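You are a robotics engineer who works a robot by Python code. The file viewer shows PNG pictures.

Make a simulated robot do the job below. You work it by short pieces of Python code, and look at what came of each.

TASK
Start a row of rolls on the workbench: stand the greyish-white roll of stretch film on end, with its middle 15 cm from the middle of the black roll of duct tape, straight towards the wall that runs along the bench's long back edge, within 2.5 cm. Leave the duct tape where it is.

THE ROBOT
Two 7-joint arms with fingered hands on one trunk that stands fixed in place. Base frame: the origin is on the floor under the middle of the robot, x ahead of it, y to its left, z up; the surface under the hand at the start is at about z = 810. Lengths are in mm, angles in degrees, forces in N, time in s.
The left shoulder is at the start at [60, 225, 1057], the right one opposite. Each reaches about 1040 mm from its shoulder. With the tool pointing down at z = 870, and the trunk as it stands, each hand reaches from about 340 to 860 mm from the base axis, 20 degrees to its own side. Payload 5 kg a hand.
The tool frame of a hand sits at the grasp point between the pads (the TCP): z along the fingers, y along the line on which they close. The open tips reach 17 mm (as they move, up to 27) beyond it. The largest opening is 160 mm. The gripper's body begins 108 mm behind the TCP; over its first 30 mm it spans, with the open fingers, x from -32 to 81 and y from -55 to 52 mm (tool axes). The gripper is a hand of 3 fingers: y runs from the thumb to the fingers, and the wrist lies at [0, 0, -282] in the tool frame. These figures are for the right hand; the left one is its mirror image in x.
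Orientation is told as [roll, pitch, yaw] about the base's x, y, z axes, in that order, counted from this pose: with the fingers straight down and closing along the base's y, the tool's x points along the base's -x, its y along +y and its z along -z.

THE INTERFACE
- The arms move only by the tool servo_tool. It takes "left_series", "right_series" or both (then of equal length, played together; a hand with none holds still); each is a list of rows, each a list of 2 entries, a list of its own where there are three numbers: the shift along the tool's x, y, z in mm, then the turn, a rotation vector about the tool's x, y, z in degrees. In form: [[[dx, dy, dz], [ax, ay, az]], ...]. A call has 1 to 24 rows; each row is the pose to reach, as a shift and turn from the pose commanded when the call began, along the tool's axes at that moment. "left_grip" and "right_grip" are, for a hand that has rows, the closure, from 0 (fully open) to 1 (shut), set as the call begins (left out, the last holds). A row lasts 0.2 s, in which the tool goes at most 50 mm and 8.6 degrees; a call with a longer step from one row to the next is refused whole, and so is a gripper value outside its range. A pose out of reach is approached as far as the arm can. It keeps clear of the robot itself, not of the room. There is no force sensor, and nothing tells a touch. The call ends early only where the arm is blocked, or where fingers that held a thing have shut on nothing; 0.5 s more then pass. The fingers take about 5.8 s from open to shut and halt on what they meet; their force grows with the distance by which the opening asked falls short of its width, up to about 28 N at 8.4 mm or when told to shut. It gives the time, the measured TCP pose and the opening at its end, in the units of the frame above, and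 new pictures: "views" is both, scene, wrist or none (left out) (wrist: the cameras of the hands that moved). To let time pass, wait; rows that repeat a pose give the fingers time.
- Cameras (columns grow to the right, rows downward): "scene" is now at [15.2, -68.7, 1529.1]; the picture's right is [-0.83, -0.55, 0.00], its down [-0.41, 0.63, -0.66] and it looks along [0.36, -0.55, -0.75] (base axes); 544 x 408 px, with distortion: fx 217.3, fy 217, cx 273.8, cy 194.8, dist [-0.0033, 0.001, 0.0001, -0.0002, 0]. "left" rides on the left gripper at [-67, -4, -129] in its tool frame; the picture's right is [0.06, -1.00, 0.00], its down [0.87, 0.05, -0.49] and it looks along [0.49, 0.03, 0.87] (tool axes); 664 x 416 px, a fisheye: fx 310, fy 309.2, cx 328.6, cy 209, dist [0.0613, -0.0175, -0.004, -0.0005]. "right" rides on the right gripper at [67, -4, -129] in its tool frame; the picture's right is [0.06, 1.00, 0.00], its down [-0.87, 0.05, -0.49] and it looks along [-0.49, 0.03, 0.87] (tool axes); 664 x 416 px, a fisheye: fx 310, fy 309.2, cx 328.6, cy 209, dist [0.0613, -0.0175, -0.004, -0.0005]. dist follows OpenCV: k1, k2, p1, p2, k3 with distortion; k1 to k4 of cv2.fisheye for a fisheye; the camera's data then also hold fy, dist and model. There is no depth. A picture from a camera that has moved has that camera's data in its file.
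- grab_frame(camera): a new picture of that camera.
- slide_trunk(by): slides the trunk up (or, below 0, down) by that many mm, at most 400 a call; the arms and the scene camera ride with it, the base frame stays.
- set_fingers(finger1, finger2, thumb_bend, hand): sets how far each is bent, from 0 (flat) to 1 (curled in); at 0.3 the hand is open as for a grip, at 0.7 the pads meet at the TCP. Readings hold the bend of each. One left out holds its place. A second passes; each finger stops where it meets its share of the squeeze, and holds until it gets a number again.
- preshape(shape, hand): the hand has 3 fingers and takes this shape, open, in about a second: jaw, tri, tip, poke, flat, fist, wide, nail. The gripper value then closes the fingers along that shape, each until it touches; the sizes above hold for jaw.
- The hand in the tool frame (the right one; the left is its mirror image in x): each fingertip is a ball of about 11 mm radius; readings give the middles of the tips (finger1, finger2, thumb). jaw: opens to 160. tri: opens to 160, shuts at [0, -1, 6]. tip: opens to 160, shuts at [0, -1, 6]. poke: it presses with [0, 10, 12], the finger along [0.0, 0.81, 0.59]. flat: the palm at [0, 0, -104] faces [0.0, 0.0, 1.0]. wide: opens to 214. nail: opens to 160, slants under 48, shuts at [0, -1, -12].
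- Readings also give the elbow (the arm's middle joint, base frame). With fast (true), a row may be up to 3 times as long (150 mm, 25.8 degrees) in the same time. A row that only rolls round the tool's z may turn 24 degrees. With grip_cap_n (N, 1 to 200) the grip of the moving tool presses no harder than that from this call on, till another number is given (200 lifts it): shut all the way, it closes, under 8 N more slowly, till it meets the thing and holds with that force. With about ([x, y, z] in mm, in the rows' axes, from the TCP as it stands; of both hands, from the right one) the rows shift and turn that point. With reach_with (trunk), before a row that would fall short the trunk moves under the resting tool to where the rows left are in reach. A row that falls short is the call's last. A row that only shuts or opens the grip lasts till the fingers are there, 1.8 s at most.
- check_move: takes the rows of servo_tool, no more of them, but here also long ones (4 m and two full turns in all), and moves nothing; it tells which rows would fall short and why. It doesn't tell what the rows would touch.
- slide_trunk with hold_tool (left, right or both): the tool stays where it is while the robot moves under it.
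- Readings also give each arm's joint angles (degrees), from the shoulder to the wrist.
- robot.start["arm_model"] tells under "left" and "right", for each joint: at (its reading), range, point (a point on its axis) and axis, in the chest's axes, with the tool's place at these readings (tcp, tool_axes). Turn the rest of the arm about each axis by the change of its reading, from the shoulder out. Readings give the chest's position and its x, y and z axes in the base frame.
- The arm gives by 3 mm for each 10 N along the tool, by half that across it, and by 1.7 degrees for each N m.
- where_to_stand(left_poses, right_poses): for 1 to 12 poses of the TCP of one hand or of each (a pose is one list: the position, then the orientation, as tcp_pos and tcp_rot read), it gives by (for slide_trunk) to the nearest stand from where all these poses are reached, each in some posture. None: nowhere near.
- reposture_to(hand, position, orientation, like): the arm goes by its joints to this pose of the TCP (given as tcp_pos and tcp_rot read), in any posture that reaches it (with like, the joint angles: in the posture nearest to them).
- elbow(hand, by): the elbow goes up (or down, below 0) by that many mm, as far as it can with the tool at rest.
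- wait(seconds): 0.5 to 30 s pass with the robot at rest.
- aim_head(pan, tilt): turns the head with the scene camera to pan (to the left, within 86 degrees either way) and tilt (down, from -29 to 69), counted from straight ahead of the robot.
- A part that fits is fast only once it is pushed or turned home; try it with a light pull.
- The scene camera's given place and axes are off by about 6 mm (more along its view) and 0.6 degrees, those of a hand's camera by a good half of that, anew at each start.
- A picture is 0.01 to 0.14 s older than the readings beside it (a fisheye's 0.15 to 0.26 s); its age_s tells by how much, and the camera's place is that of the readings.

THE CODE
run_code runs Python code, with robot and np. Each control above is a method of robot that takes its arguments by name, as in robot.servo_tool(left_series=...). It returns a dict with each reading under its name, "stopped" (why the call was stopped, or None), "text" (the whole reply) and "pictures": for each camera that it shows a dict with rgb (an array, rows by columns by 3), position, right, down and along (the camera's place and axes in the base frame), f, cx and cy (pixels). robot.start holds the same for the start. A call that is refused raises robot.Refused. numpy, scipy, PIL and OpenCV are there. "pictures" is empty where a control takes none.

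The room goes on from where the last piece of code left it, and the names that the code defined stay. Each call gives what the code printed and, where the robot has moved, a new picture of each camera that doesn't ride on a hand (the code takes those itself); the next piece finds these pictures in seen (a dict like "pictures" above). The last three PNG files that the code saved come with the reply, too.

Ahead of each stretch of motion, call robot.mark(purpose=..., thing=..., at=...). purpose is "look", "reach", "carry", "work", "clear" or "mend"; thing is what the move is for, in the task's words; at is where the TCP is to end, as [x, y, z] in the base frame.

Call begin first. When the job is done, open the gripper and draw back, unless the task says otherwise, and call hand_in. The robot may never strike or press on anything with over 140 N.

Request:
begin()

```text
The code runs in /workdir/runs/start0.
time_s: 0.0
left_tcp_pos: [530.3, -40.3, 1040.2]
left_tcp_rot: [0.0, 0.0, 0.0]
left_width: 160.2
left_shape: jaw
left_bend: [0.3, 0.3, 0.3]
left_fingertips: [[-15.6, 91.4, 5.7], [15.0, 91.1, 6.3], [-0.3, -91.9, 5.8]]
left_joint angles: [-39.8, 34.4, -6.0, 87.2, -38.0, 83.8, 106.3]
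left_elbow: [259.8, 179.8, 1403.7]
right_tcp_pos: [297.9, -441.3, 1085.9]
right_tcp_rot: [0.0, 0.0, 0.0]
right_width: 160.0
right_shape: jaw
right_bend: [0.3, 0.3, 0.3]
right_fingertips: [[14.8, 90.0, 6.6], [-15.1, 90.0, 6.5], [-0.7, -91.3, 5.7]]
right_joint angles: [18.0, -19.7, -2.8, 120.0, -46.0, 87.2, -131.3]
right_elbow: [-32.4, -332.2, 1434.3]
trunk travel left (down, up): [-445.0, 145.0]
chest position: [0.4, 0.1, 1056.4]
chest axes: [[1.0, 0.0, 0.0], [0.0, 1.0, 0.0001], [0.0, -0.0001, 1.0]]
head pan, tilt: [-56.6, 48.7]
at 0 s; pictures: scene
```

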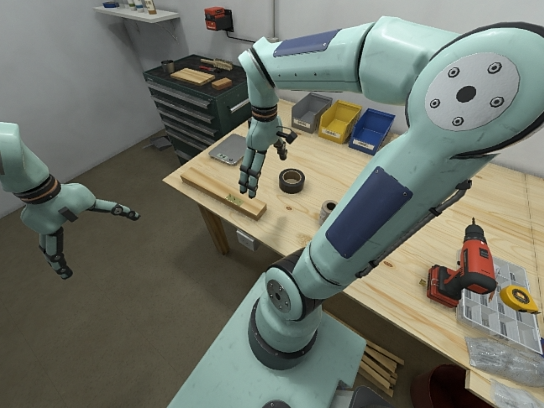

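```python
from PIL import Image
import cv2
print(robot.start.keys())
print(robot.start['arm_model'])
P={}
for c in ['scene','right','left']:
    r=robot.grab_frame(camera=c)
    p=r['pictures'][c]; P[c]=p
    print(c,{k:v for k,v in p.items() if k!='rgb'})
    im=Image.fromarray(p['rgb']); im=im.resize((im.width*2,im.height*2),Image.LANCZOS); im.save(c+'.png')
```

```text
dict_keys(['stopped', 'text', 'time_s', 'left_tcp_pos', 'left_tcp_rot', 'left_width', 'left_shape', 'left_bend', 'left_fingertips', 'left_joint angles', 'left_elbow', 'right_tcp_pos', 'right_tcp_rot', 'right_width', 'right_shape', 'right_bend', 'right_fingertips', 'right_joint angles', 'right_elbow', 'trunk travel left (down, up)', 'chest position', 'chest axes', 'head pan, tilt', 'pictures', 'arm_model'])
{'left': {'at': [-39.82, 34.41, -5.99, 87.2, -38.0, 83.82, 106.34], 'range': [[-129.0, 129.0], [-84.0, 118.0], [-147.0, 147.0], [2.0, 147.0], [-164.0, 164.0], [-164.0, 164.0], [-172.0, 172.0]], 'point': [[60.0, 166.4, -160.4], [60.0, 224.9, 0.1], [112.2, 218.1, 108.4], [261.4, 178.3, 346.6], [358.0, 107.9, 344.9], [530.4, -39.5, 265.4], [530.4, -39.5, 195.4]], 'axis': [[0.0, 0.343, 0.9394], [0.6404, 0.7214, -0.2634], [-0.434, 0.057, -0.8991], [0.5709, 0.7895, -0.2255], [-0.7174, 0.6132, 0.3307], [0.2436, 0.831, 0.5001], [-0.0001, 0.0001, 1.0]], 'slides': [False, False, False, False, False, False, False], 'tcp': [530.4, -39.5, -16.3], 'tool_axes': [[-1.0, 0.0, -0.0001], [0.0, 1.0, -0.0001], [0.0001, -0.0001, -1.0]]}, 'right': {'at': [18.01, -19.67, -2.79, 119.97, -45.98, 87.23, -131.32], 'range': [[-129.0, 129.0], [-84.0, 118.0], [-147.0, 147.0], [2.0, 147.0], [-164.0, 164.0], [-164.0, 164.0], [-172.0, 172.0]], 'point': [[60.0, -166.2, -160.3], [60.0, -224.7, 0.1], [21.4, -251.8, 111.0], [-34.4, -331.9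, 377.5], [76.1, -377.5, 380.1], [297.5, -440.4, 311.3], [297.6, -440.3, 241.3]], 'axis': [[0.0, 0.3428, -0.9394], [0.3091, 0.8934, 0.326], [-0.3202, -0.225, 0.9202], [0.3524, 0.8734, 0.3362], [0.9218, -0.2617, -0.2862], [0.5722, 0.6504, -0.4995], [0.0004, 0.0006, -1.0]], 'slides': [False, False, False, False, False, False, False], 'tcp': [297.7, -440.2, 29.6], 'tool_axes': [[-1.0, 0.0004, -0.0004], [0.0004, 1.0, 0.0006], [0.0004, 0.0006, -1.0]]}}
scene {'position': array([  15.2,  -68.7, 1529.1]), 'right': array([-0.8347, -0.5507,  0.    ]), 'down': array([-0.414 ,  0.6276, -0.6594]), 'along': array([ 0.3631, -0.5504, -0.7518]), 'f': 217.3, 'cx': 273.8, 'cy': 194.8, 'fy': 217.0, 'dist': array([-0.0033,  0.001 ,  0.0001, -0.0002,  0.    ]), 'model': 'radial', 'age_s': 0.017}
right {'position': array([ 231.1, -445.9, 1216.7]), 'right': array([-6.200e-02,  9.981e-01, -4.000e-04]), 'down': array([0.8687, 0.0542, 0.4924]), 'along': array([ 0.4916,  0.0302, -0.8703]), 'f': 310.0, 'cx': 328.6, 'cy': 209.0, 'fy': 309.2, 'dist': array([ 0.0613, -0.0175, -0.004 , -0.0005]), 'model': 'fisheye', 'age_s': 0.209}
left {'position': array([ 597. ,  -43.8, 1167.6]), 'right': array([-6.310e-02, -9.981e-01, -8.000e-04]), 'down': array([-0.8694,  0.0545,  0.491 ]), 'along': array([-0.49  ,  0.0317, -0.8711]), 'f': 310.0, 'cx': 328.6, 'cy': 209.0, 'fy': 309.2, 'dist': array([ 0.0613, -0.0175, -0.004 , -0.0005]), 'model': 'fisheye', 'age_s': 0.19}
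at 0 s; pictures: scene.png, right.png, left.png
```

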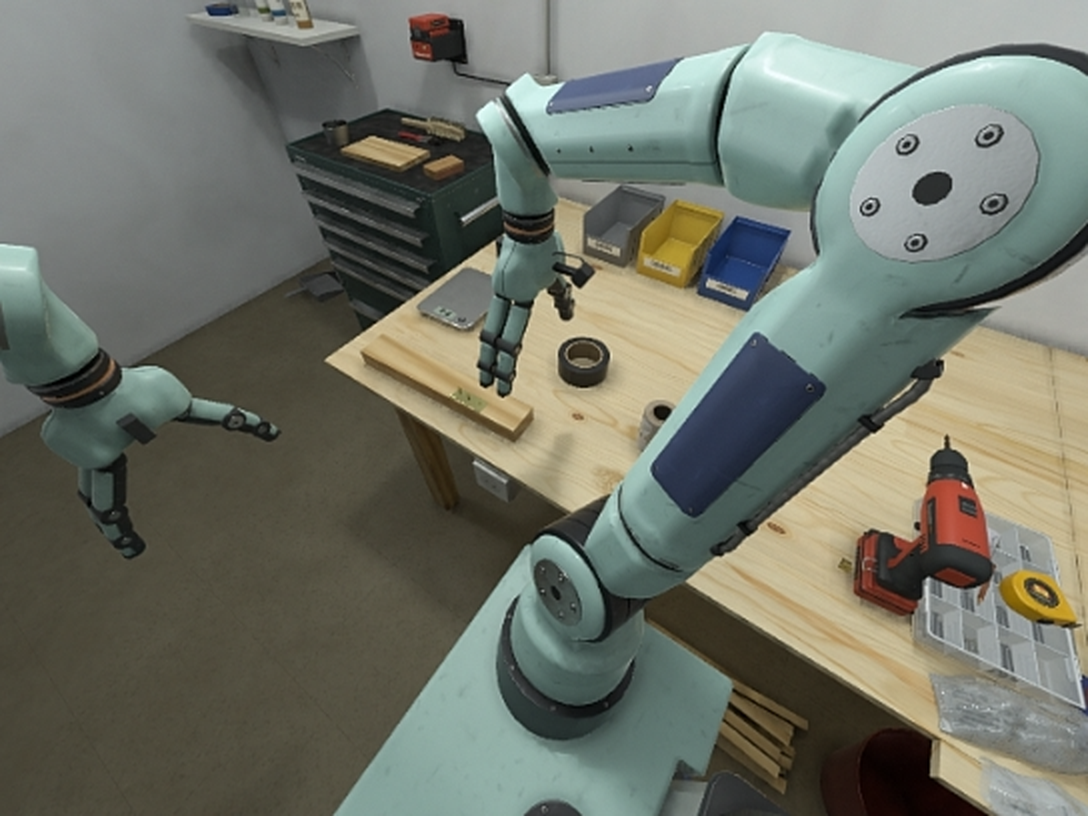

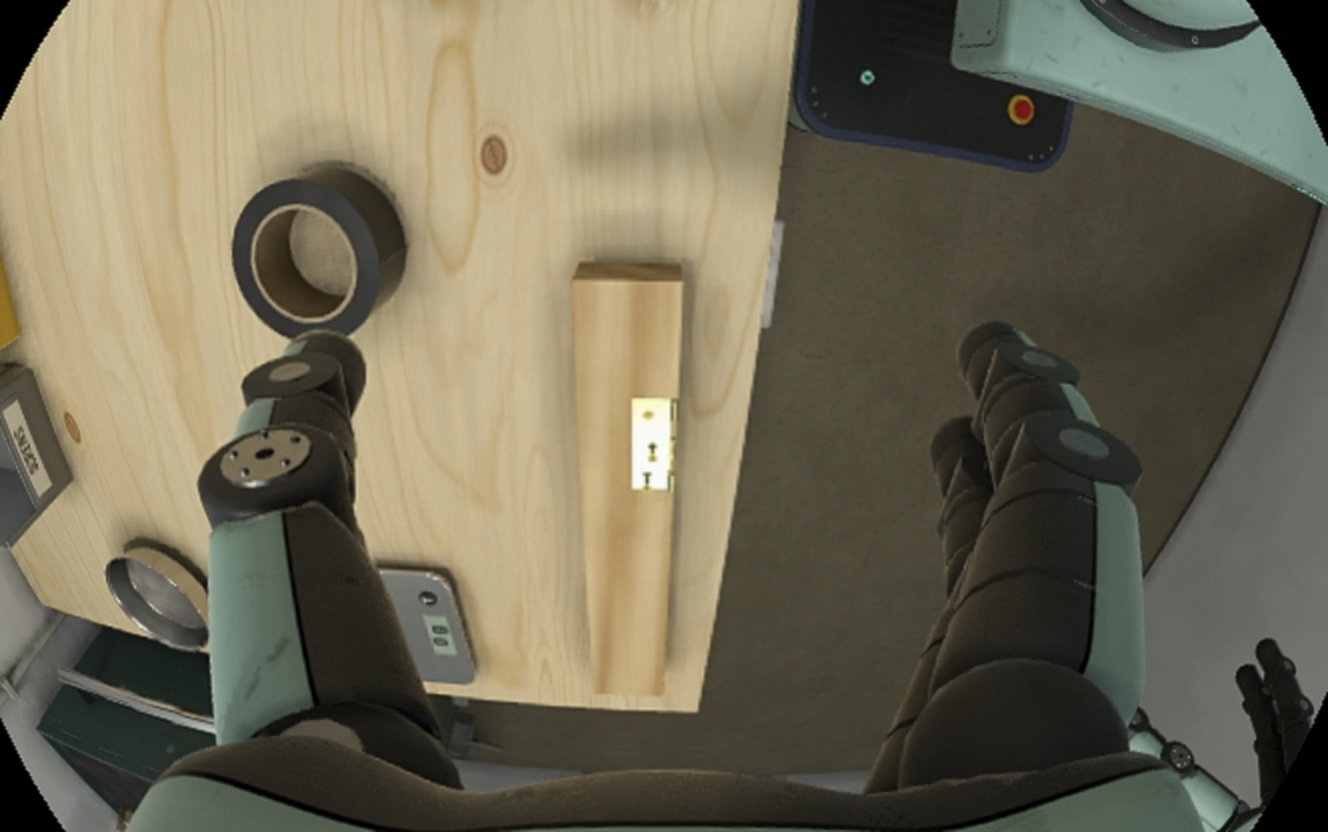

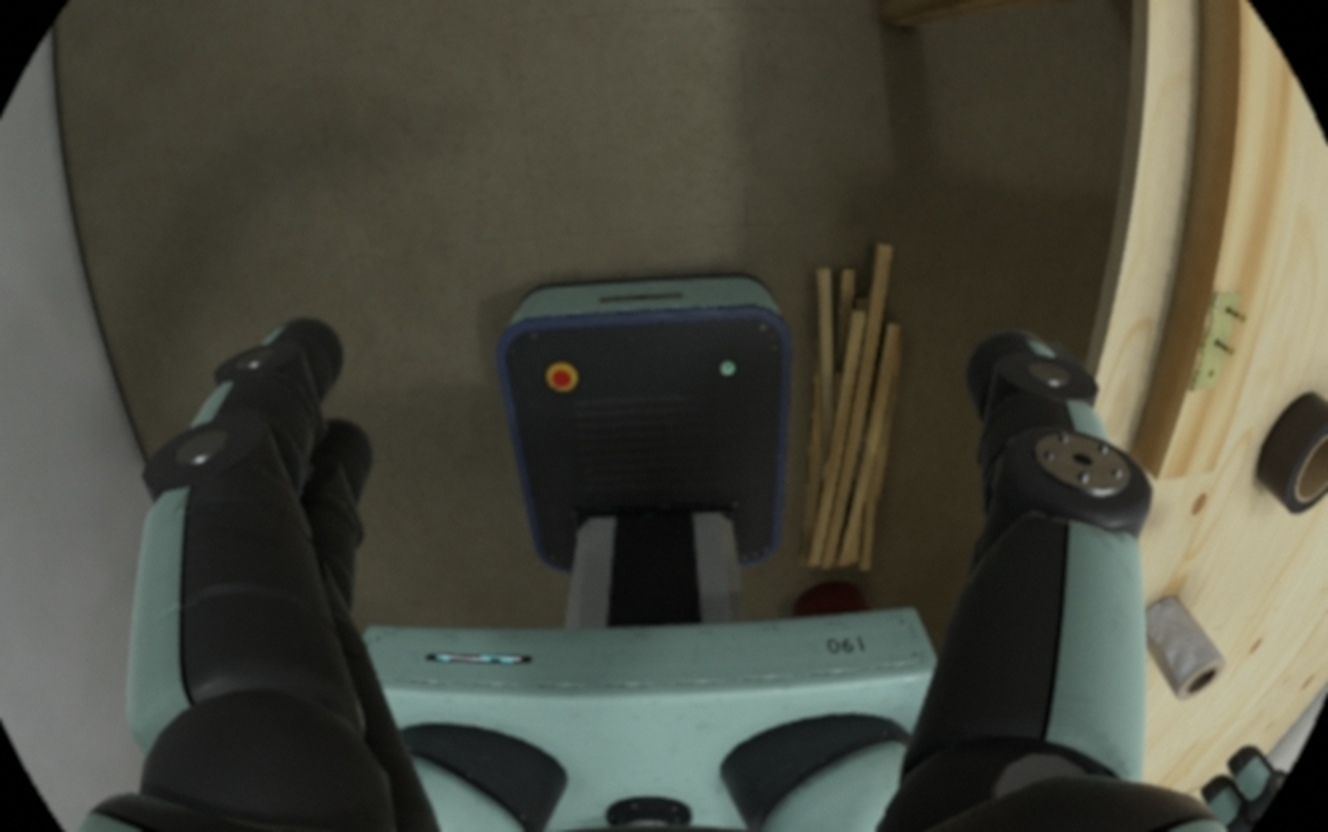

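```python
def ray(p,u,v):
    K=np.array([[p['f'],0,p['cx']],[0,p['fy'],p['cy']],[0,0,1.]])
    pt=np.array([[[u,v]]],float)
    if p['model']=='fisheye':
        x=(u-p['cx'])/p['f']; y=(v-p['cy'])/p['fy']; rd=np.hypot(x,y); k=p['dist']
        th=rd
        for _ in range(30):
            f=th*(1+k[0]*th**2+k[1]*th**4+k[2]*th**6+k[3]*th**8)-rd
            df=1+3*k[0]*th**2+5*k[1]*th**4+7*k[2]*th**6+9*k[3]*th**8
            th-=f/df
        d=np.array([np.sin(th)*x/max(rd,1e-9),np.sin(th)*y/max(rd,1e-9),np.cos(th)])
    else:
        x,y=cv2.undistortPoints(pt,K,np.array(p['dist']))[0,0]
        d=np.array([x,y,1.])
    d=d[0]*p['right']+d[1]*p['down']+d[2]*p['along']
    return d/np.linalg.norm(d)
def onz(p,u,v,z):
    d=ray(p,u,v); return p['position']+d*(z-p['position'][2])/d[2]
def proj(p,X):
    X=np.atleast_2d(X)-p['position']
    c=np.stack([X@p['right'],X@p['down'],X@p['along']],1)
    if p['model']=='fisheye':
        r=np.hypot(c[:,0],c[:,1]); th=np.arctan2(r,c[:,2]); k=p['dist']
        rd=th*(1+k[0]*th**2+k[1]*th**4+k[2]*th**6+k[3]*th**8)
        return np.stack([p['cx']+p['f']*rd*c[:,0]/r,p['cy']+p['fy']*rd*c[:,1]/r],1)
    K=np.array([[p['f'],0,p['cx']],[0,p['fy'],p['cy']],[0,0,1.]])
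    return cv2.projectPoints(c,np.zeros(3),np.zeros(3),K,np.array(p['dist']))[0][:,0]
def tri(obs):
    A=np.zeros((3,3));b=np.zeros(3)
    for p,u,v in obs:
        d=ray(p,u,v);M=np.eye(3)-np.outer(d,d);A+=M;b+=M@p['position']
    X=np.linalg.solve(A,b)
    return X,[np.linalg.norm(np.cross(ray(p,u,v),X-p['position'])) for p,u,v in obs]
def crop(p,x0,y0,x1,y1,s,name,pts=None):
    im=Image.fromarray(p['rgb']).crop((x0,y0,x1,y1)).resize(((x1-x0)*s,(y1-y0)*s),Image.BICUBIC)
    a=np.array(im)
    for x in range((x0+9)//10*10,x1,10):
        X=int((x-x0+.5)*s); cv2.line(a,(X,0),(X,8),(255,0,0),1); cv2.putText(a,str(x),(X-12,20),0,.38,(255,0,0),1)
    for y in range((y0+9)//10*10,y1,10):
        Y=int((y-y0+.5)*s); cv2.line(a,(0,Y),(8,Y),(255,0,0),1); cv2.putText(a,str(y),(10,Y+4),0,.38,(255,0,0),1)
    if pts is not None:
        for u,v in pts: cv2.circle(a,(int((u-x0+.5)*s),int((v-y0+.5)*s)),1,(0,255,0),-1)
    Image.fromarray(a).save(name)
crop(P['scene'],265,150,355,240,10,'a.png')
crop(P['left'],554,180,664,360,6,'b.png')
crop(P['right'],100,65,220,185,8,'c.png')
np.set_printoptions(precision=1,suppress=True)
for uv in [(163,180),(200,201),(290,255),(350,296),(465,368)]: print('edge scene',onz(P['scene'],*uv,810))
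for uv in [(399,2),(389,108),(378,180),(349,355)]: print('edge right',onz(P['right'],*uv,810))
print(tri([(P['scene'],163,180),(P['right'],349,355.5)]))
```

```text
edge scene [ 846.6 -386.4  810. ]
edge scene [ 607.5 -391.   810. ]
edge scene [ 158.3 -389.7  810. ]
edge scene [ -68.4 -374.6  810. ]
edge scene [-381.  -368.9  810. ]
edge right [ 165.1 -364.1  810. ]
edge right [ 303.  -361.9  810. ]
edge right [ 408.2 -363.6  810. ]
edge right [ 835.9 -362.5  810. ]
(array([ 802.9, -369.3,  840.4]), [np.float64(5.949205712480028), np.float64(5.949205712479961)])
at 0 s; pictures: a.png, b.png, c.png
```

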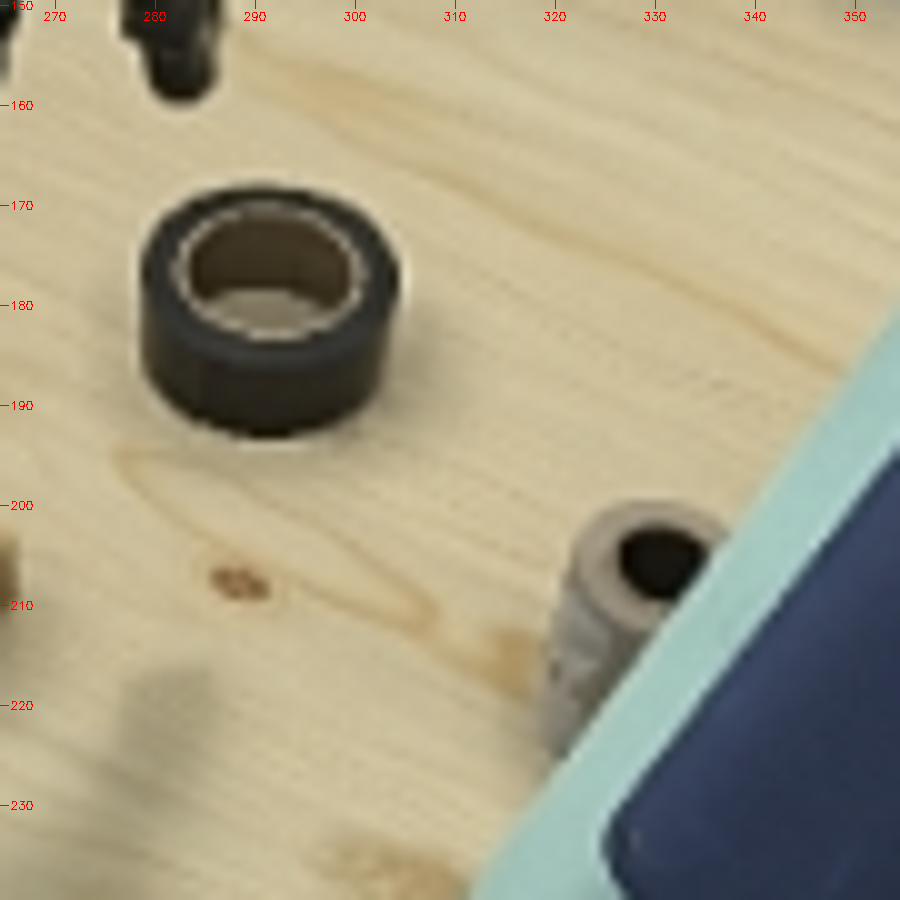

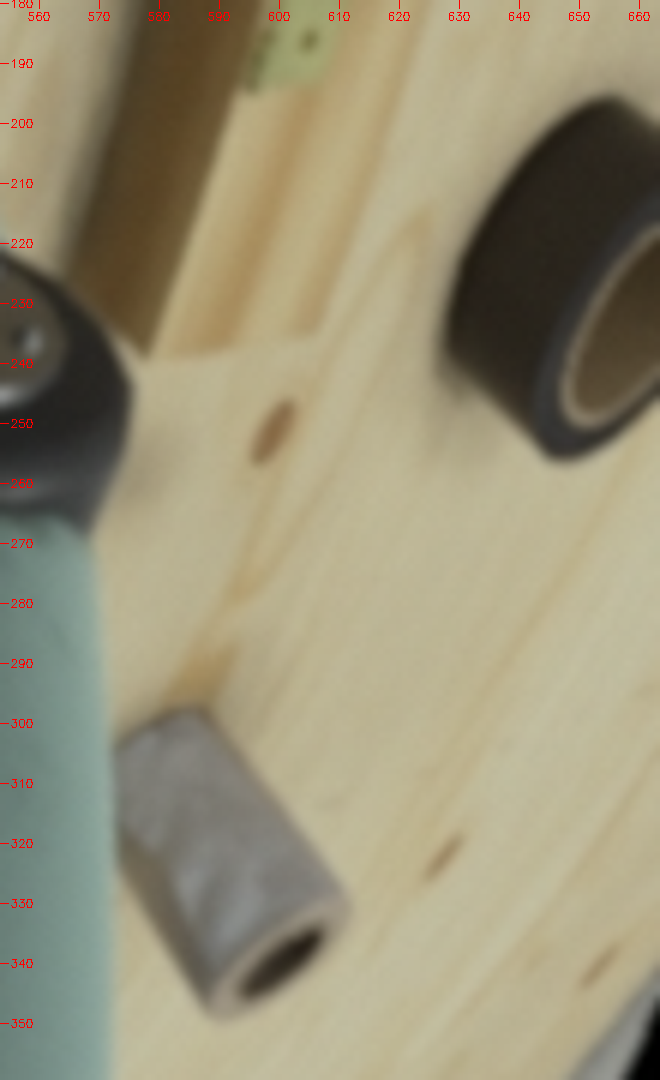

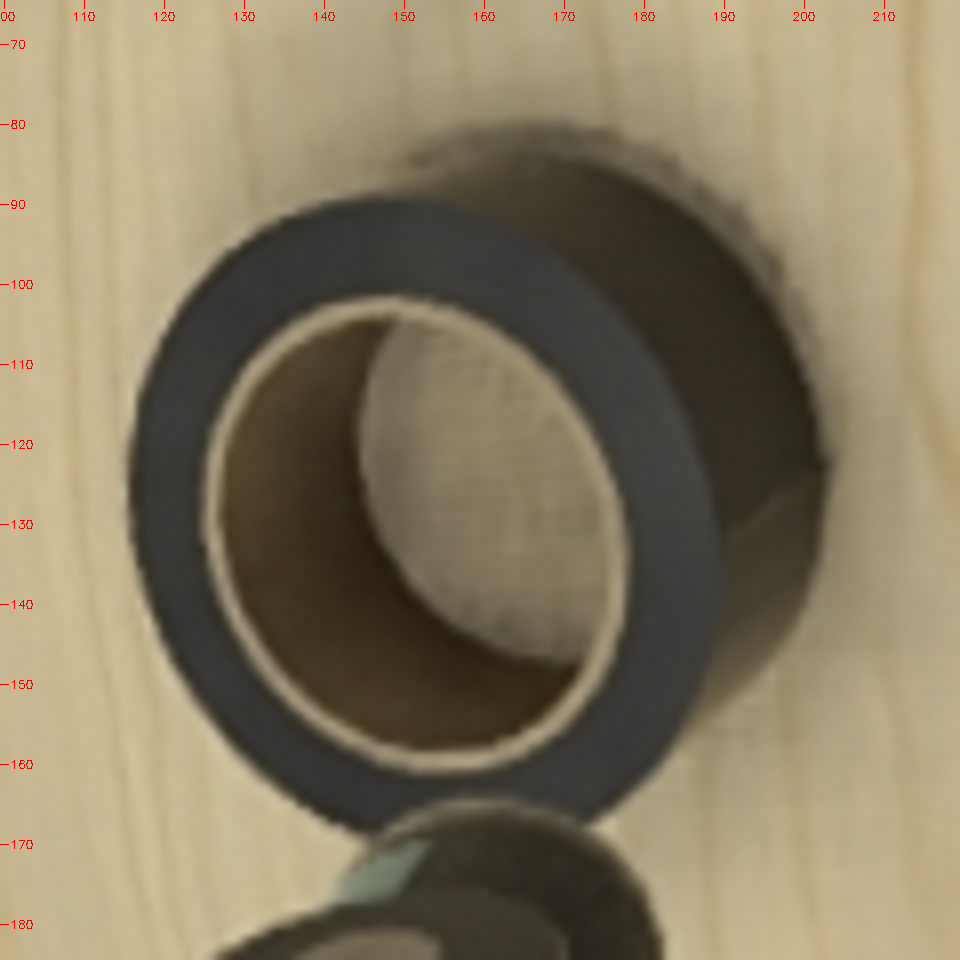

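```python
S,R,L=P['scene'],P['right'],P['left']
print('knot',tri([(S,288.5,207.8),(R,246.7,77.2),(L,599,251.5)]))
print('knot RL',tri([(R,246.7,77.2),(L,599,251.5)]))
print('knot SL',tri([(S,288.5,207.8),(L,599,251.5)]))
print('knot SR',tri([(S,288.5,207.8),(R,246.7,77.2)]))
for p,uv in [(S,(288.5,207.8)),(R,(246.7,77.2)),(L,(599,251.5))]: print(onz(p,*uv,810))
print('tape top',tri([(S,291.5,176.5),(R,151.5,131.3)]))
for z in (855,860,865): print(onz(S,291.5,176.5,z),onz(R,151.5,131.3,z))
print('film top',tri([(S,330.7,205.8),(L,600.5,340)]))
from scipy.optimize import least_squares
def fitcirc(p,pts,z):
    X=np.array([onz(p,u,v,z) for u,v in pts])[:,:2]
    r=least_squares(lambda q:np.linalg.norm(X-q[:2],axis=1)-q[2],[*X.mean(0),40])
    return r.x,np.abs(r.fun).max()
top=[(115.6,125),(120,106),(132,93),(147,89),(165,94),(183,113),(190,137),(186,155),(142,167),(125,153),(118,141)]
bot=[(165,83.5),(177,86),(190,95),(198,107),(203,123),(201,138),(195,149)]
for z in (810,815,820): print('bot',z,fitcirc(R,bot,z))
for z in (855,860,865): print('top',z,fitcirc(R,top,z))
# orthophotos
def ortho(p,z,name,x0=-300,x1=950,y0=-1250,y1=-250):
    xs=np.arange(x1,x0,-1.25); ys=np.arange(y0,y1,1.25)
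    XX,YY=np.meshgrid(xs,ys); X=np.stack([XX.ravel(),YY.ravel(),np.full(XX.size,z)],1)
    uv=proj(p,X).reshape(*XX.shape,2).astype(np.float32)
    a=cv2.remap(p['rgb'],uv[...,0],uv[...,1],cv2.INTER_CUBIC)
    for x in range(-200,x1,100):
        c=int((x1-x)/1.25); cv2.line(a,(c,0),(c,a.shape[0]),(255,0,0),1); cv2.putText(a,str(x),(c+2,12),0,.4,(255,0,0),1)
    for y in range(-1200,y1,100):
        c=int((y-y0)/1.25); cv2.line(a,(0,c),(a.shape[1],c),(255,0,0),1); cv2.putText(a,str(y),(2,c-2),0,.4,(255,0,0),1)
    Image.fromarray(a).save(name)
ortho(S,810,'a.png');ortho(R,810,'b.png');ortho(L,810,'c.png')
```

```text
knot (array([ 268.9, -552.7,  811.9]), [np.float64(11.940667080777867), np.float64(5.105258068973196), np.float64(8.86189788439236)])
knot RL (array([ 269.9, -547.3,  807.9]), [np.float64(3.420939354019707), np.float64(3.4209393540195427)])
knot SL (array([ 266.3, -559.2,  807.8]), [np.float64(9.749479836704412), np.float64(9.749479836704236)])
knot SR (array([ 264.5, -543.8,  841.6]), [np.float64(5.2713989420822225), np.float64(5.271398942082117)])
[ 271.3 -568.6  810. ]
[ 272.3 -549.2  810. ]
[ 270.1 -541.   810. ]
tape top (array([ 311.4, -636.6,  915.1]), [np.float64(6.312712923495121), np.float64(6.312712923495053)])
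[ 334.7 -696.3  855. ] [ 333.6 -670.3  855. ]
[ 332.4 -691.7  860. ] [ 332.2 -667.2  860. ]
[ 330. -687.  865.] [ 330.8 -664.1  865. ]
film top (array([ 107.8, -579.6,  909.9]), [np.float64(9.801111369456041), np.float64(9.801111369456189)])
bot 810 (array([ 334.5, -671.3,   57.1]), np.float64(0.5311708635873202))
bot 815 (array([ 333.2, -668.5,   56.3]), np.float64(0.5246406097128329))
bot 820 (array([ 331.9, -665.7,   55.6]), np.float64(0.5181103555972584))
top 855 (array([ 334.4, -671.7,   56.8]), np.float64(1.3439812012817356))
top 860 (array([ 333. , -668.6,   56. ]), np.float64(1.3254025283605415))
top 865 (array([ 331.6, -665.5,   55.2]), np.float64(1.3068238546690054))
at 0 s; pictures: a.png, b.png, c.png
```

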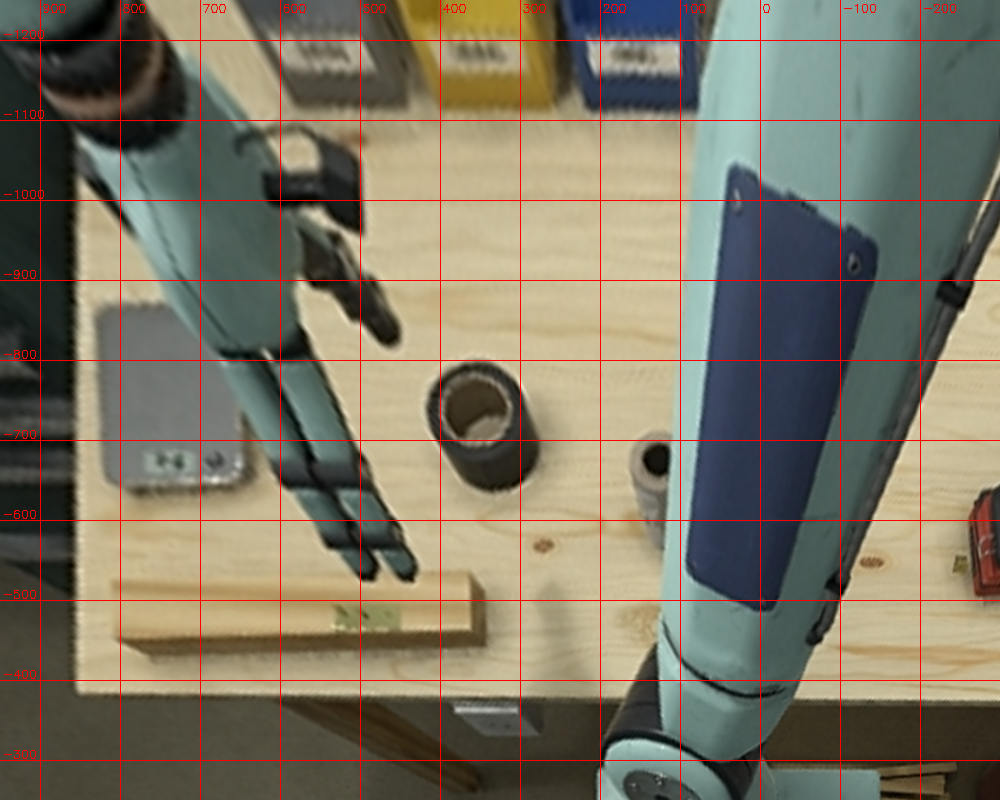

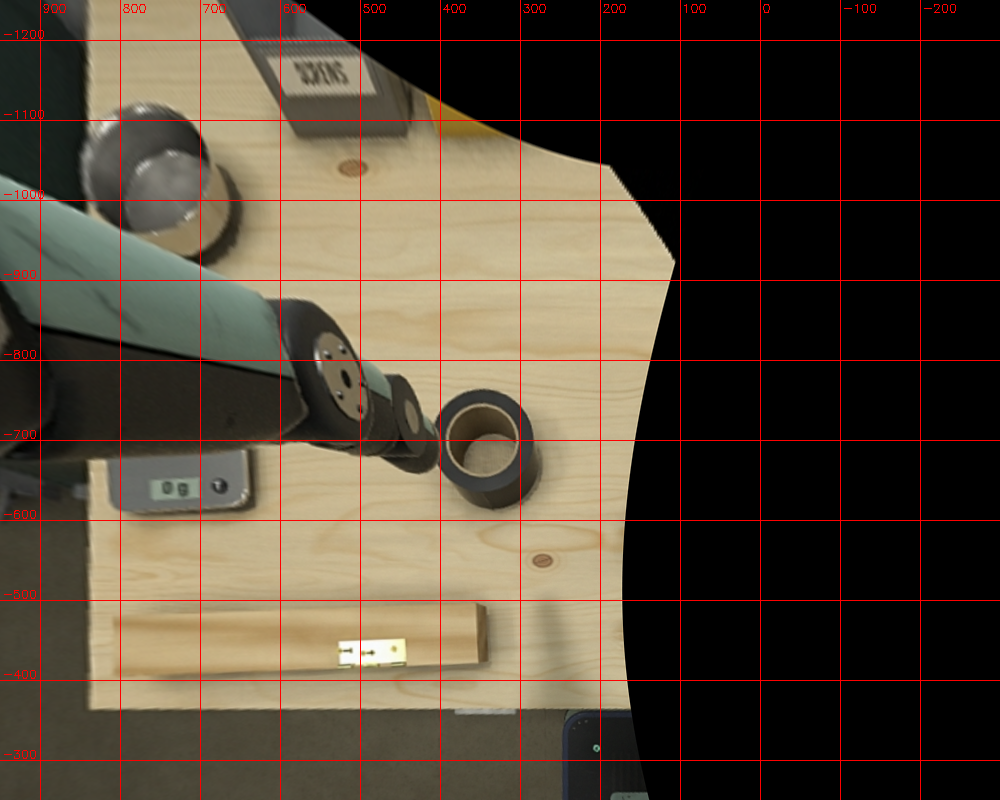

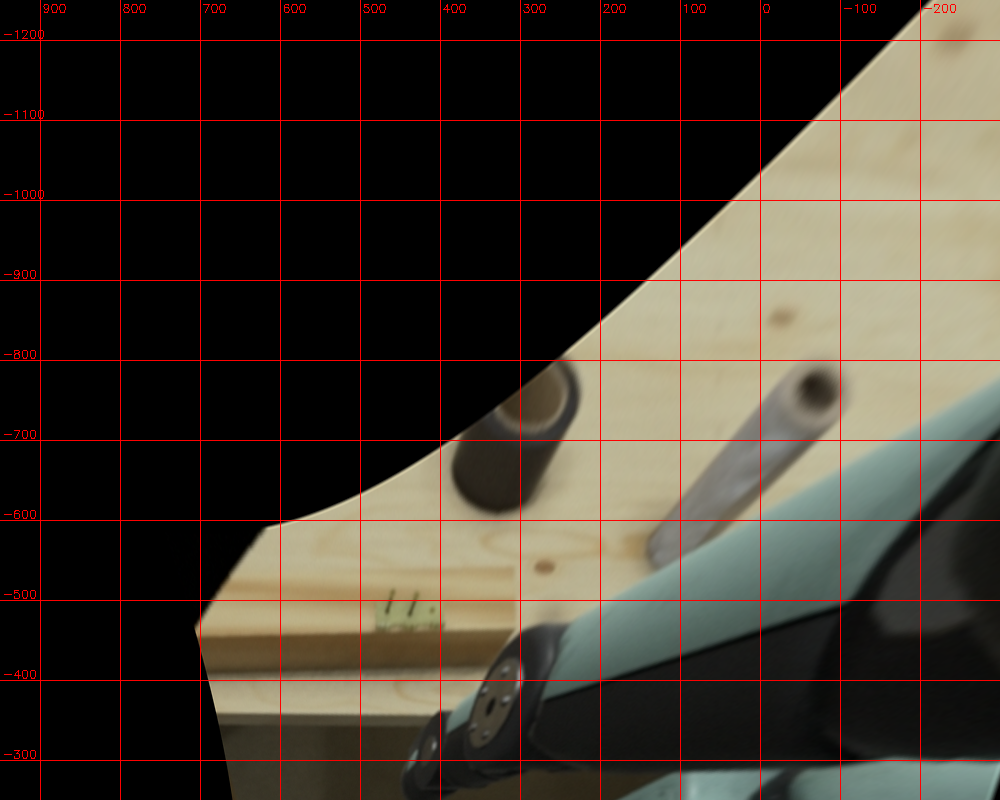

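```python
from scipy.spatial.transform import Rotation as Rot
R0=np.diag([-1.,1,-1])
def Rm(rpy): return Rot.from_euler('xyz',rpy,degrees=True).as_matrix()@R0
cmd={'p':np.array(robot.start['right_tcp_pos'],float),'yaw':0.}
def rows_for(poses,c=None):
    c=c or cmd
    Rc=Rm([0,0,c['yaw']]); out=[]
    for p,yaw in poses:
        out.append([(Rc.T@(np.array(p)-c['p'])).tolist(),Rot.from_matrix(Rc.T@Rm([0,0,yaw])).as_rotvec(degrees=True).tolist()])
    return out
def ease(n): 
    t=np.arange(1,n+1)/n; return t*t*(3-2*t)
def line(p,yaw,n): return [(cmd['p']+(np.array(p)-cmd['p'])*s,cmd['yaw']+(yaw-cmd['yaw'])*s) for s in ease(n)]
def go(poses,**k):
    r=robot.servo_tool(right_series=rows_for(poses),**k)
    cmd['p']=np.array(poses[-1][0],float);cmd['yaw']=poses[-1][1]
    print({q:r[q] for q in r if q.startswith('right') or q in('stopped','time_s','chest position')})
    return r
print(robot.check_move(right_series=rows_for([((113,-565,985),-65),((113,-565,870),-65),((113,-565,930),-65),((200,-780,930),-65),((334,-820,930),-65),((334,-820,870),-65),((334,-820,1050),-65)]))['text'])
ftop=[(321.8,206),(324,201.5),(329,199.5),(335,200.5),(323.5,210),(327,212.3)]
print(fitcirc(S,ftop,910))
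print(onz(L,600.5,340,910),onz(S,330.7,205.8,910))
```

```text
every row is in reach
right fingertips at the last pose, as now bent (base frame): [[409.0, -767.0, 1043.0], [422.0, -795.0, 1043.0], [250.0, -858.0, 1045.0]]
(array([ 109.4, -589.4,   33.6]), np.float64(0.9166580897179273))
[ 115.7 -560.4  910. ] [ 112.5 -591.3  910. ]
at 0 s; pictures: scene
```

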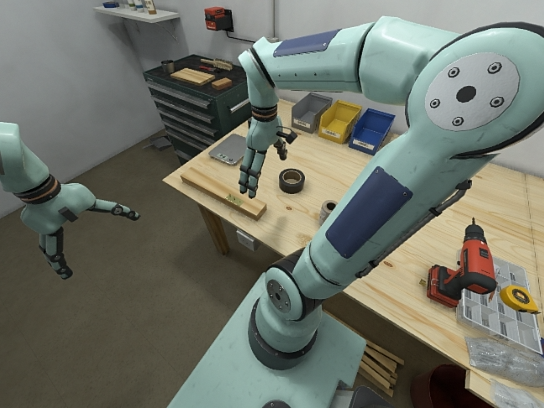

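```python
robot.mark(purpose="reach",thing="greyish-white roll of stretch film",at=[114,-569,872])
r=go(line((114,-569,975),-65,13),right_grip=0.25,views='both')
S1,R1=r['pictures']['scene'],r['pictures']['right']
R1=robot.grab_frame(camera='right')['pictures']['right']
crop(R1,0,0,664,416,2,'a.png')
print({k:v for k,v in R1.items() if k!='rgb'})
```

```text
{'stopped': None, 'time_s': 3.0, 'right_tcp_pos': [112.8, -568.6, 974.7], 'right_tcp_rot': [0.0, 0.0, -65.0], 'right_width': 118.7, 'right_shape': 'jaw', 'right_bend': [0.4, 0.4, 0.41], 'right_fingertips': [[15.2, 70.3, 6.0], [-15.3, 70.5, 6.1], [0.0, -72.3, 5.2]], 'right_joint angles': [37.7, -21.5, -29.6, 128.5, -39.6, 62.6, -98.2], 'right_elbow': [-42.2, -304.4, 1435.5], "right joints allow a turn about the tool's z of": [310.0, -90.0], 'chest position': [0.2, 0.1, 1056.4]}
{'position': array([  81.1, -509.5, 1105.1]), 'right': array([ 0.9,  0.5, -0. ]), 'down': array([ 0.4, -0.8,  0.5]), 'along': array([ 0.2, -0.4, -0.9]), 'f': 310.0, 'cx': 328.6, 'cy': 209.0, 'fy': 309.2, 'dist': array([ 0.1, -0. , -0. , -0. ]), 'model': 'fisheye', 'age_s': 0.189}
at 3 s; pictures: scene, a.png
```

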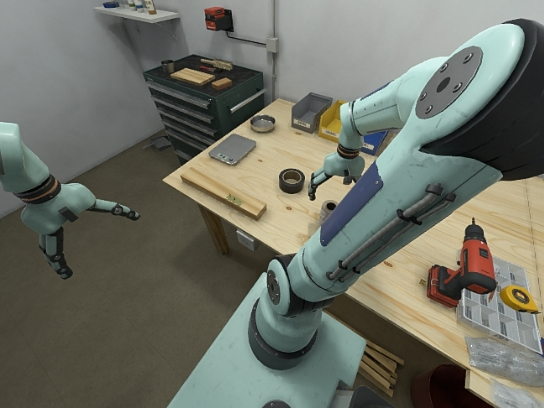

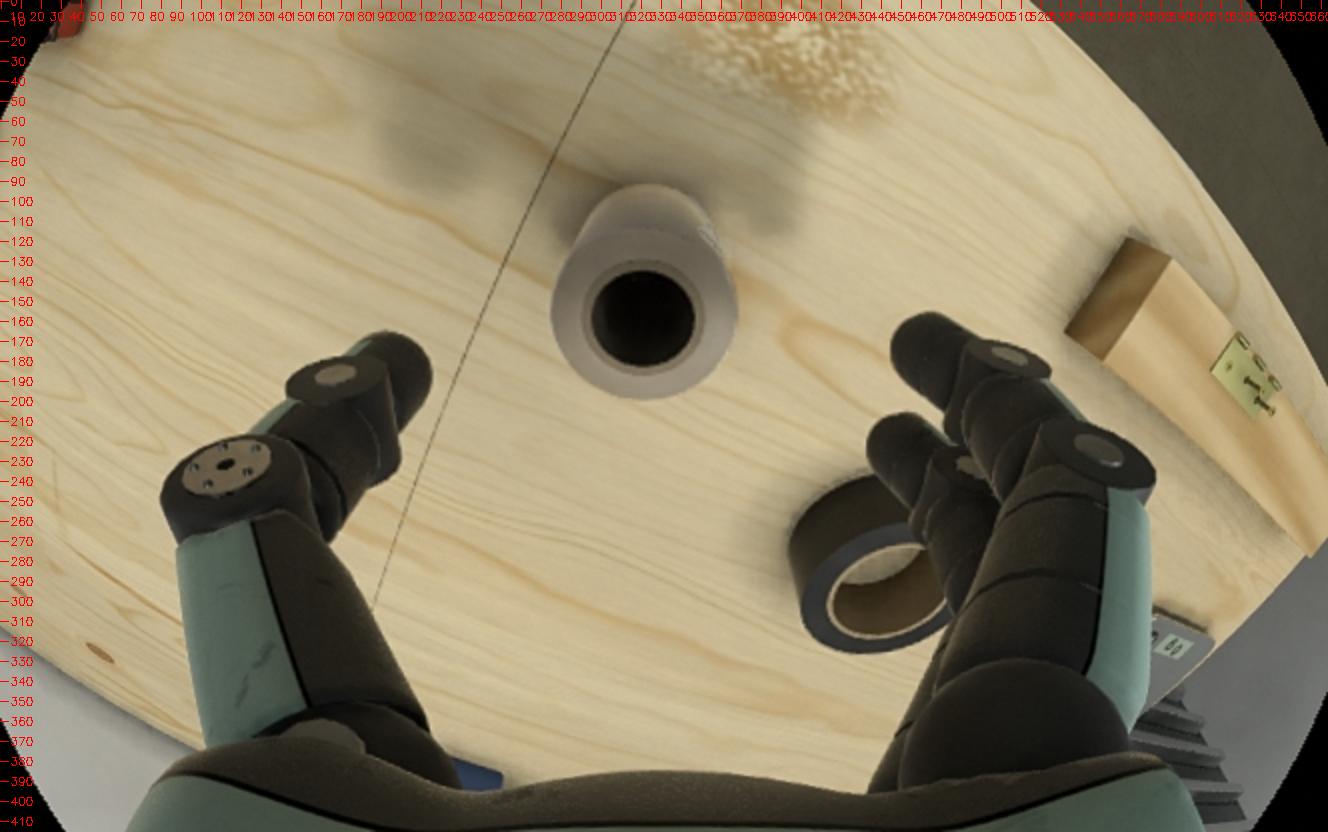

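```python
ft=[(275.3,155),(281,178),(298,193.5),(321,199),(345,194),(362,178),(369,155),(363,133),(283,130)]
hole=[(295.5,158),(321.5,134.5),(347.5,158.5),(321,183.5)]
fb=[(297,104),(308,95),(324,91.3),(339,94.5),(350,103)]
for z in (905,910,915): print(z,fitcirc(R1,ft,z),fitcirc(R1,hole,z))
print('bot',fitcirc(R1,fb,810))
tt=[(400.5,303),(404,315),(415,323.5),(432,326.5),(452,323),(468,316),(408,284)]
tb=[(394.5,272),(398,259),(410,246),(425,239),(436,237)]
for z in (850,855,860): print('tape top',z,fitcirc(R1,tt,z))
print(fitcirc(R1,tb,810))
print(tri([(R,151.5,131.3),(R1,446,295.5)]))
def circ(c,r,z,n=60):
    a=np.linspace(0,2*np.pi,n,endpoint=False);return np.stack([c[0]+r*np.cos(a),c[1]+r*np.sin(a),np.full(n,z)],1)
q=fitcirc(R1,ft,910)[0]
crop(R1,260,80,390,210,7,'a.png',proj(R1,np.vstack([circ(q,q[2],910),circ(q,q[2],810)])))
crop(R1,380,220,500,340,7,'b.png',proj(R1,np.vstack([circ((334.4,-671.5),57,855),circ((334.4,-671.5),57,810)])))
ortho(R1,810,'c.png')
```

```text
905 (array([ 111.7, -575.9,   32.4]), np.float64(0.4143215079540816)) (array([ 112.3, -577.4,   17.9]), np.float64(0.07799084911531295))
910 (array([ 110.9, -574.3,   31.5]), np.float64(0.40396864669267174)) (array([ 111.5, -575.7,   17.5]), np.float64(0.07604205243908879))
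915 (array([ 110.2, -572.6,   30.7]), np.float64(0.39361578517740625)) (array([ 110.7, -574. ,   17. ]), np.float64(0.07409325582587911))
bot (array([ 112.2, -576.7,   32.9]), np.float64(0.09793224511199838))
tape top 850 (array([ 334.3, -675.2,   57.9]), np.float64(0.6256404031558773))
tape top 855 (array([ 329.4, -671.9,   56.7]), np.float64(0.613377753097538))
tape top 860 (array([ 324.4, -668.7,   55.6]), np.float64(0.6011151030172357))
(array([ 315.8, -669.5,   46.8]), np.float64(0.15844476084141235))
(array([ 336.2, -676.5,  846.2]), [np.float64(0.6120179022373003), np.float64(0.6120179022371847)])
at 3 s; pictures: a.png, b.png, c.png
```

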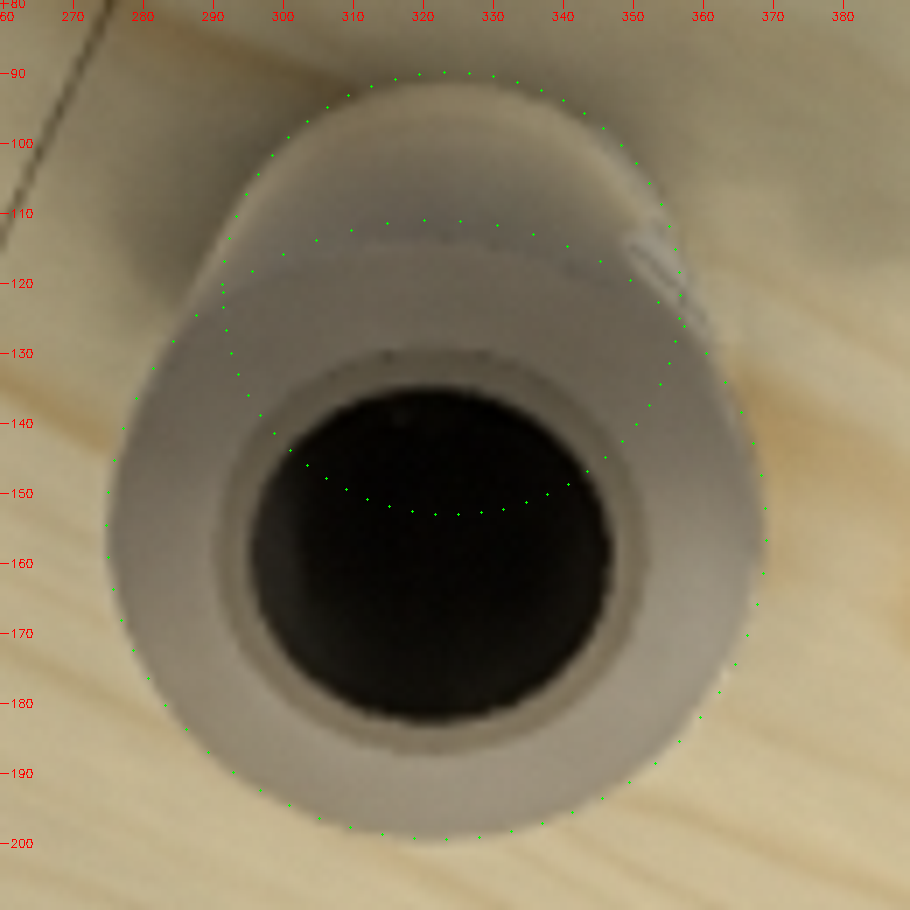

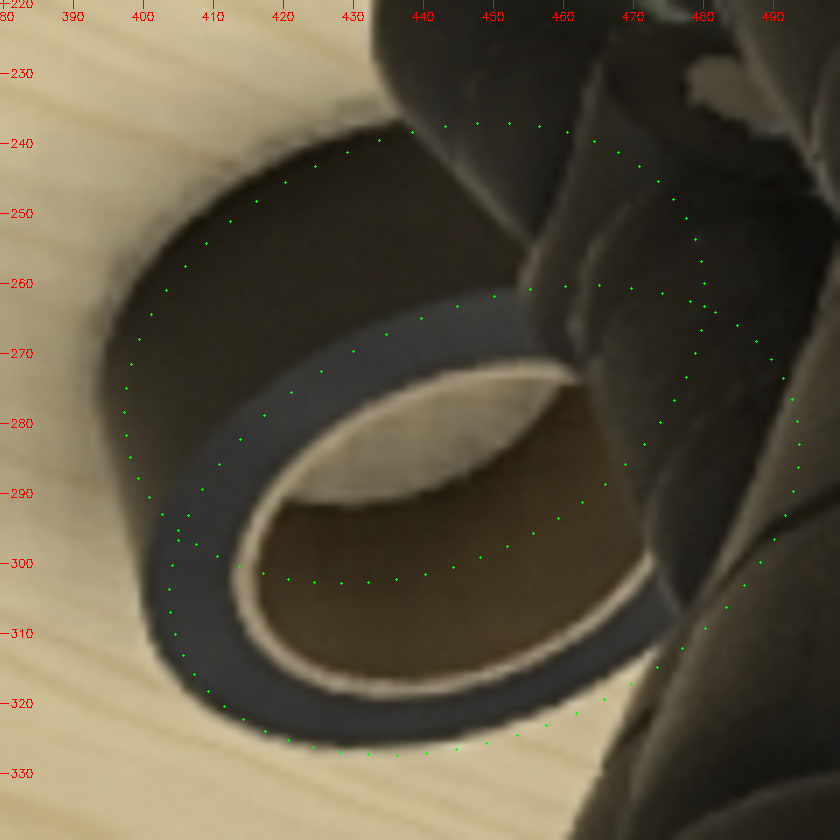

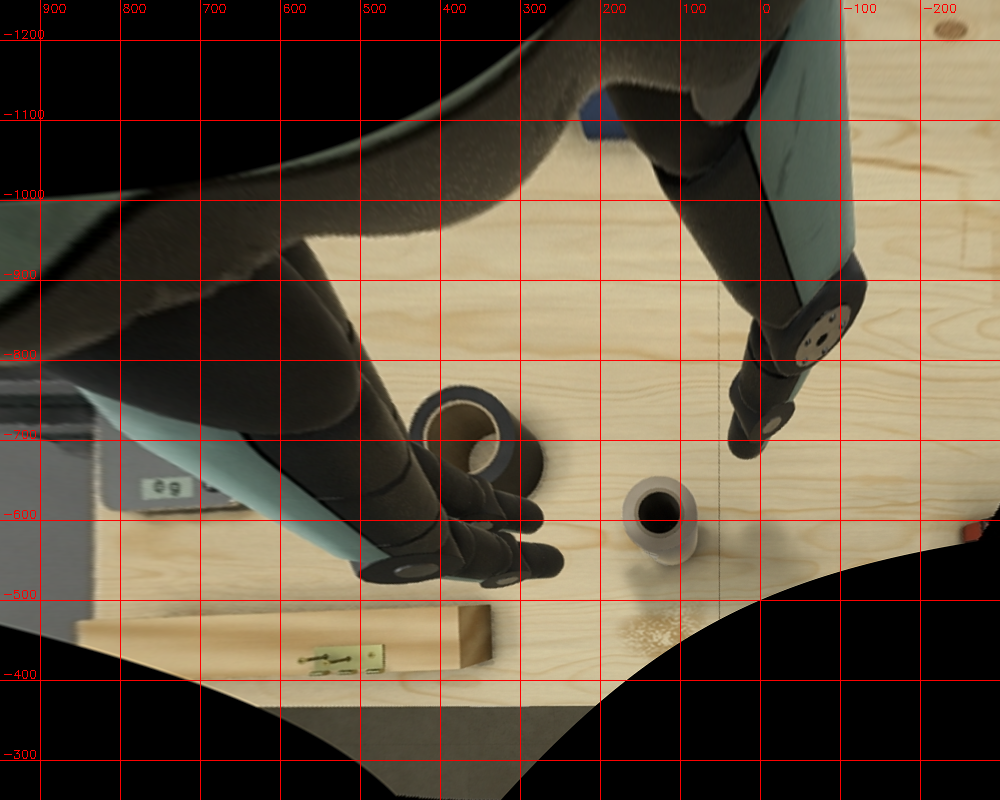

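```python
robot.mark(purpose="reach",thing="greyish-white roll of stretch film",at=[112,-576,870])
cmd['p']=np.array([113.3,-568.6,974.8])
r=go(line((112.5,-576,870),-65,7))
r=go([(cmd['p'],-65)],right_grip=1.0,grip_cap_n=18,views='wrist')
R2=robot.grab_frame(camera='right')['pictures']['right']
Image.fromarray(R2['rgb']).resize((1328,832),Image.LANCZOS).save('a.png')
L2=robot.grab_frame(camera='left')['pictures']['left']
crop(L2,554,250,664,416,6,'b.png')
```

```text
{'stopped': None, 'time_s': 4.8, 'right_tcp_pos': [113.7, -574.5, 870.1], 'right_tcp_rot': [-0.1, 0.0, -64.9], 'right_width': 118.7, 'right_shape': 'jaw', 'right_bend': [0.4, 0.4, 0.41], 'right_fingertips': [[15.2, 70.3, 6.0], [-15.3, 70.5, 6.1], [0.0, -72.3, 5.2]], 'right_joint angles': [34.2, -7.1, -42.4, 134.5, -27.1, 37.4, -98.4], 'right_elbow': [27.6, -369.0, 1431.9], "right joints allow a turn about the tool's z of": [280.0, -100.0], 'chest position': [0.4, 0.0, 1056.4]}
{'stopped': None, 'time_s': 8.0, 'right_tcp_pos': [113.7, -574.5, 870.3], 'right_tcp_rot': [-0.1, 0.0, -64.9], 'right_width': 55.8, 'right_shape': 'jaw', 'right_bend': [0.57, 0.58, 0.55], 'right_fingertips': [[15.7, 36.4, 6.1], [-14.4, 34.5, 6.5], [-0.2, -42.6, 4.8]], 'right_joint angles': [34.2, -7.2, -42.4, 134.5, -27.1, 37.4, -98.5], 'right_elbow': [25.2, -370.7, 1431.8], "right joints allow a turn about the tool's z of": [280.0, -100.0], 'chest position': [0.3, 0.0, 1056.4]}
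at 8 s; pictures: scene, a.png, b.png
```

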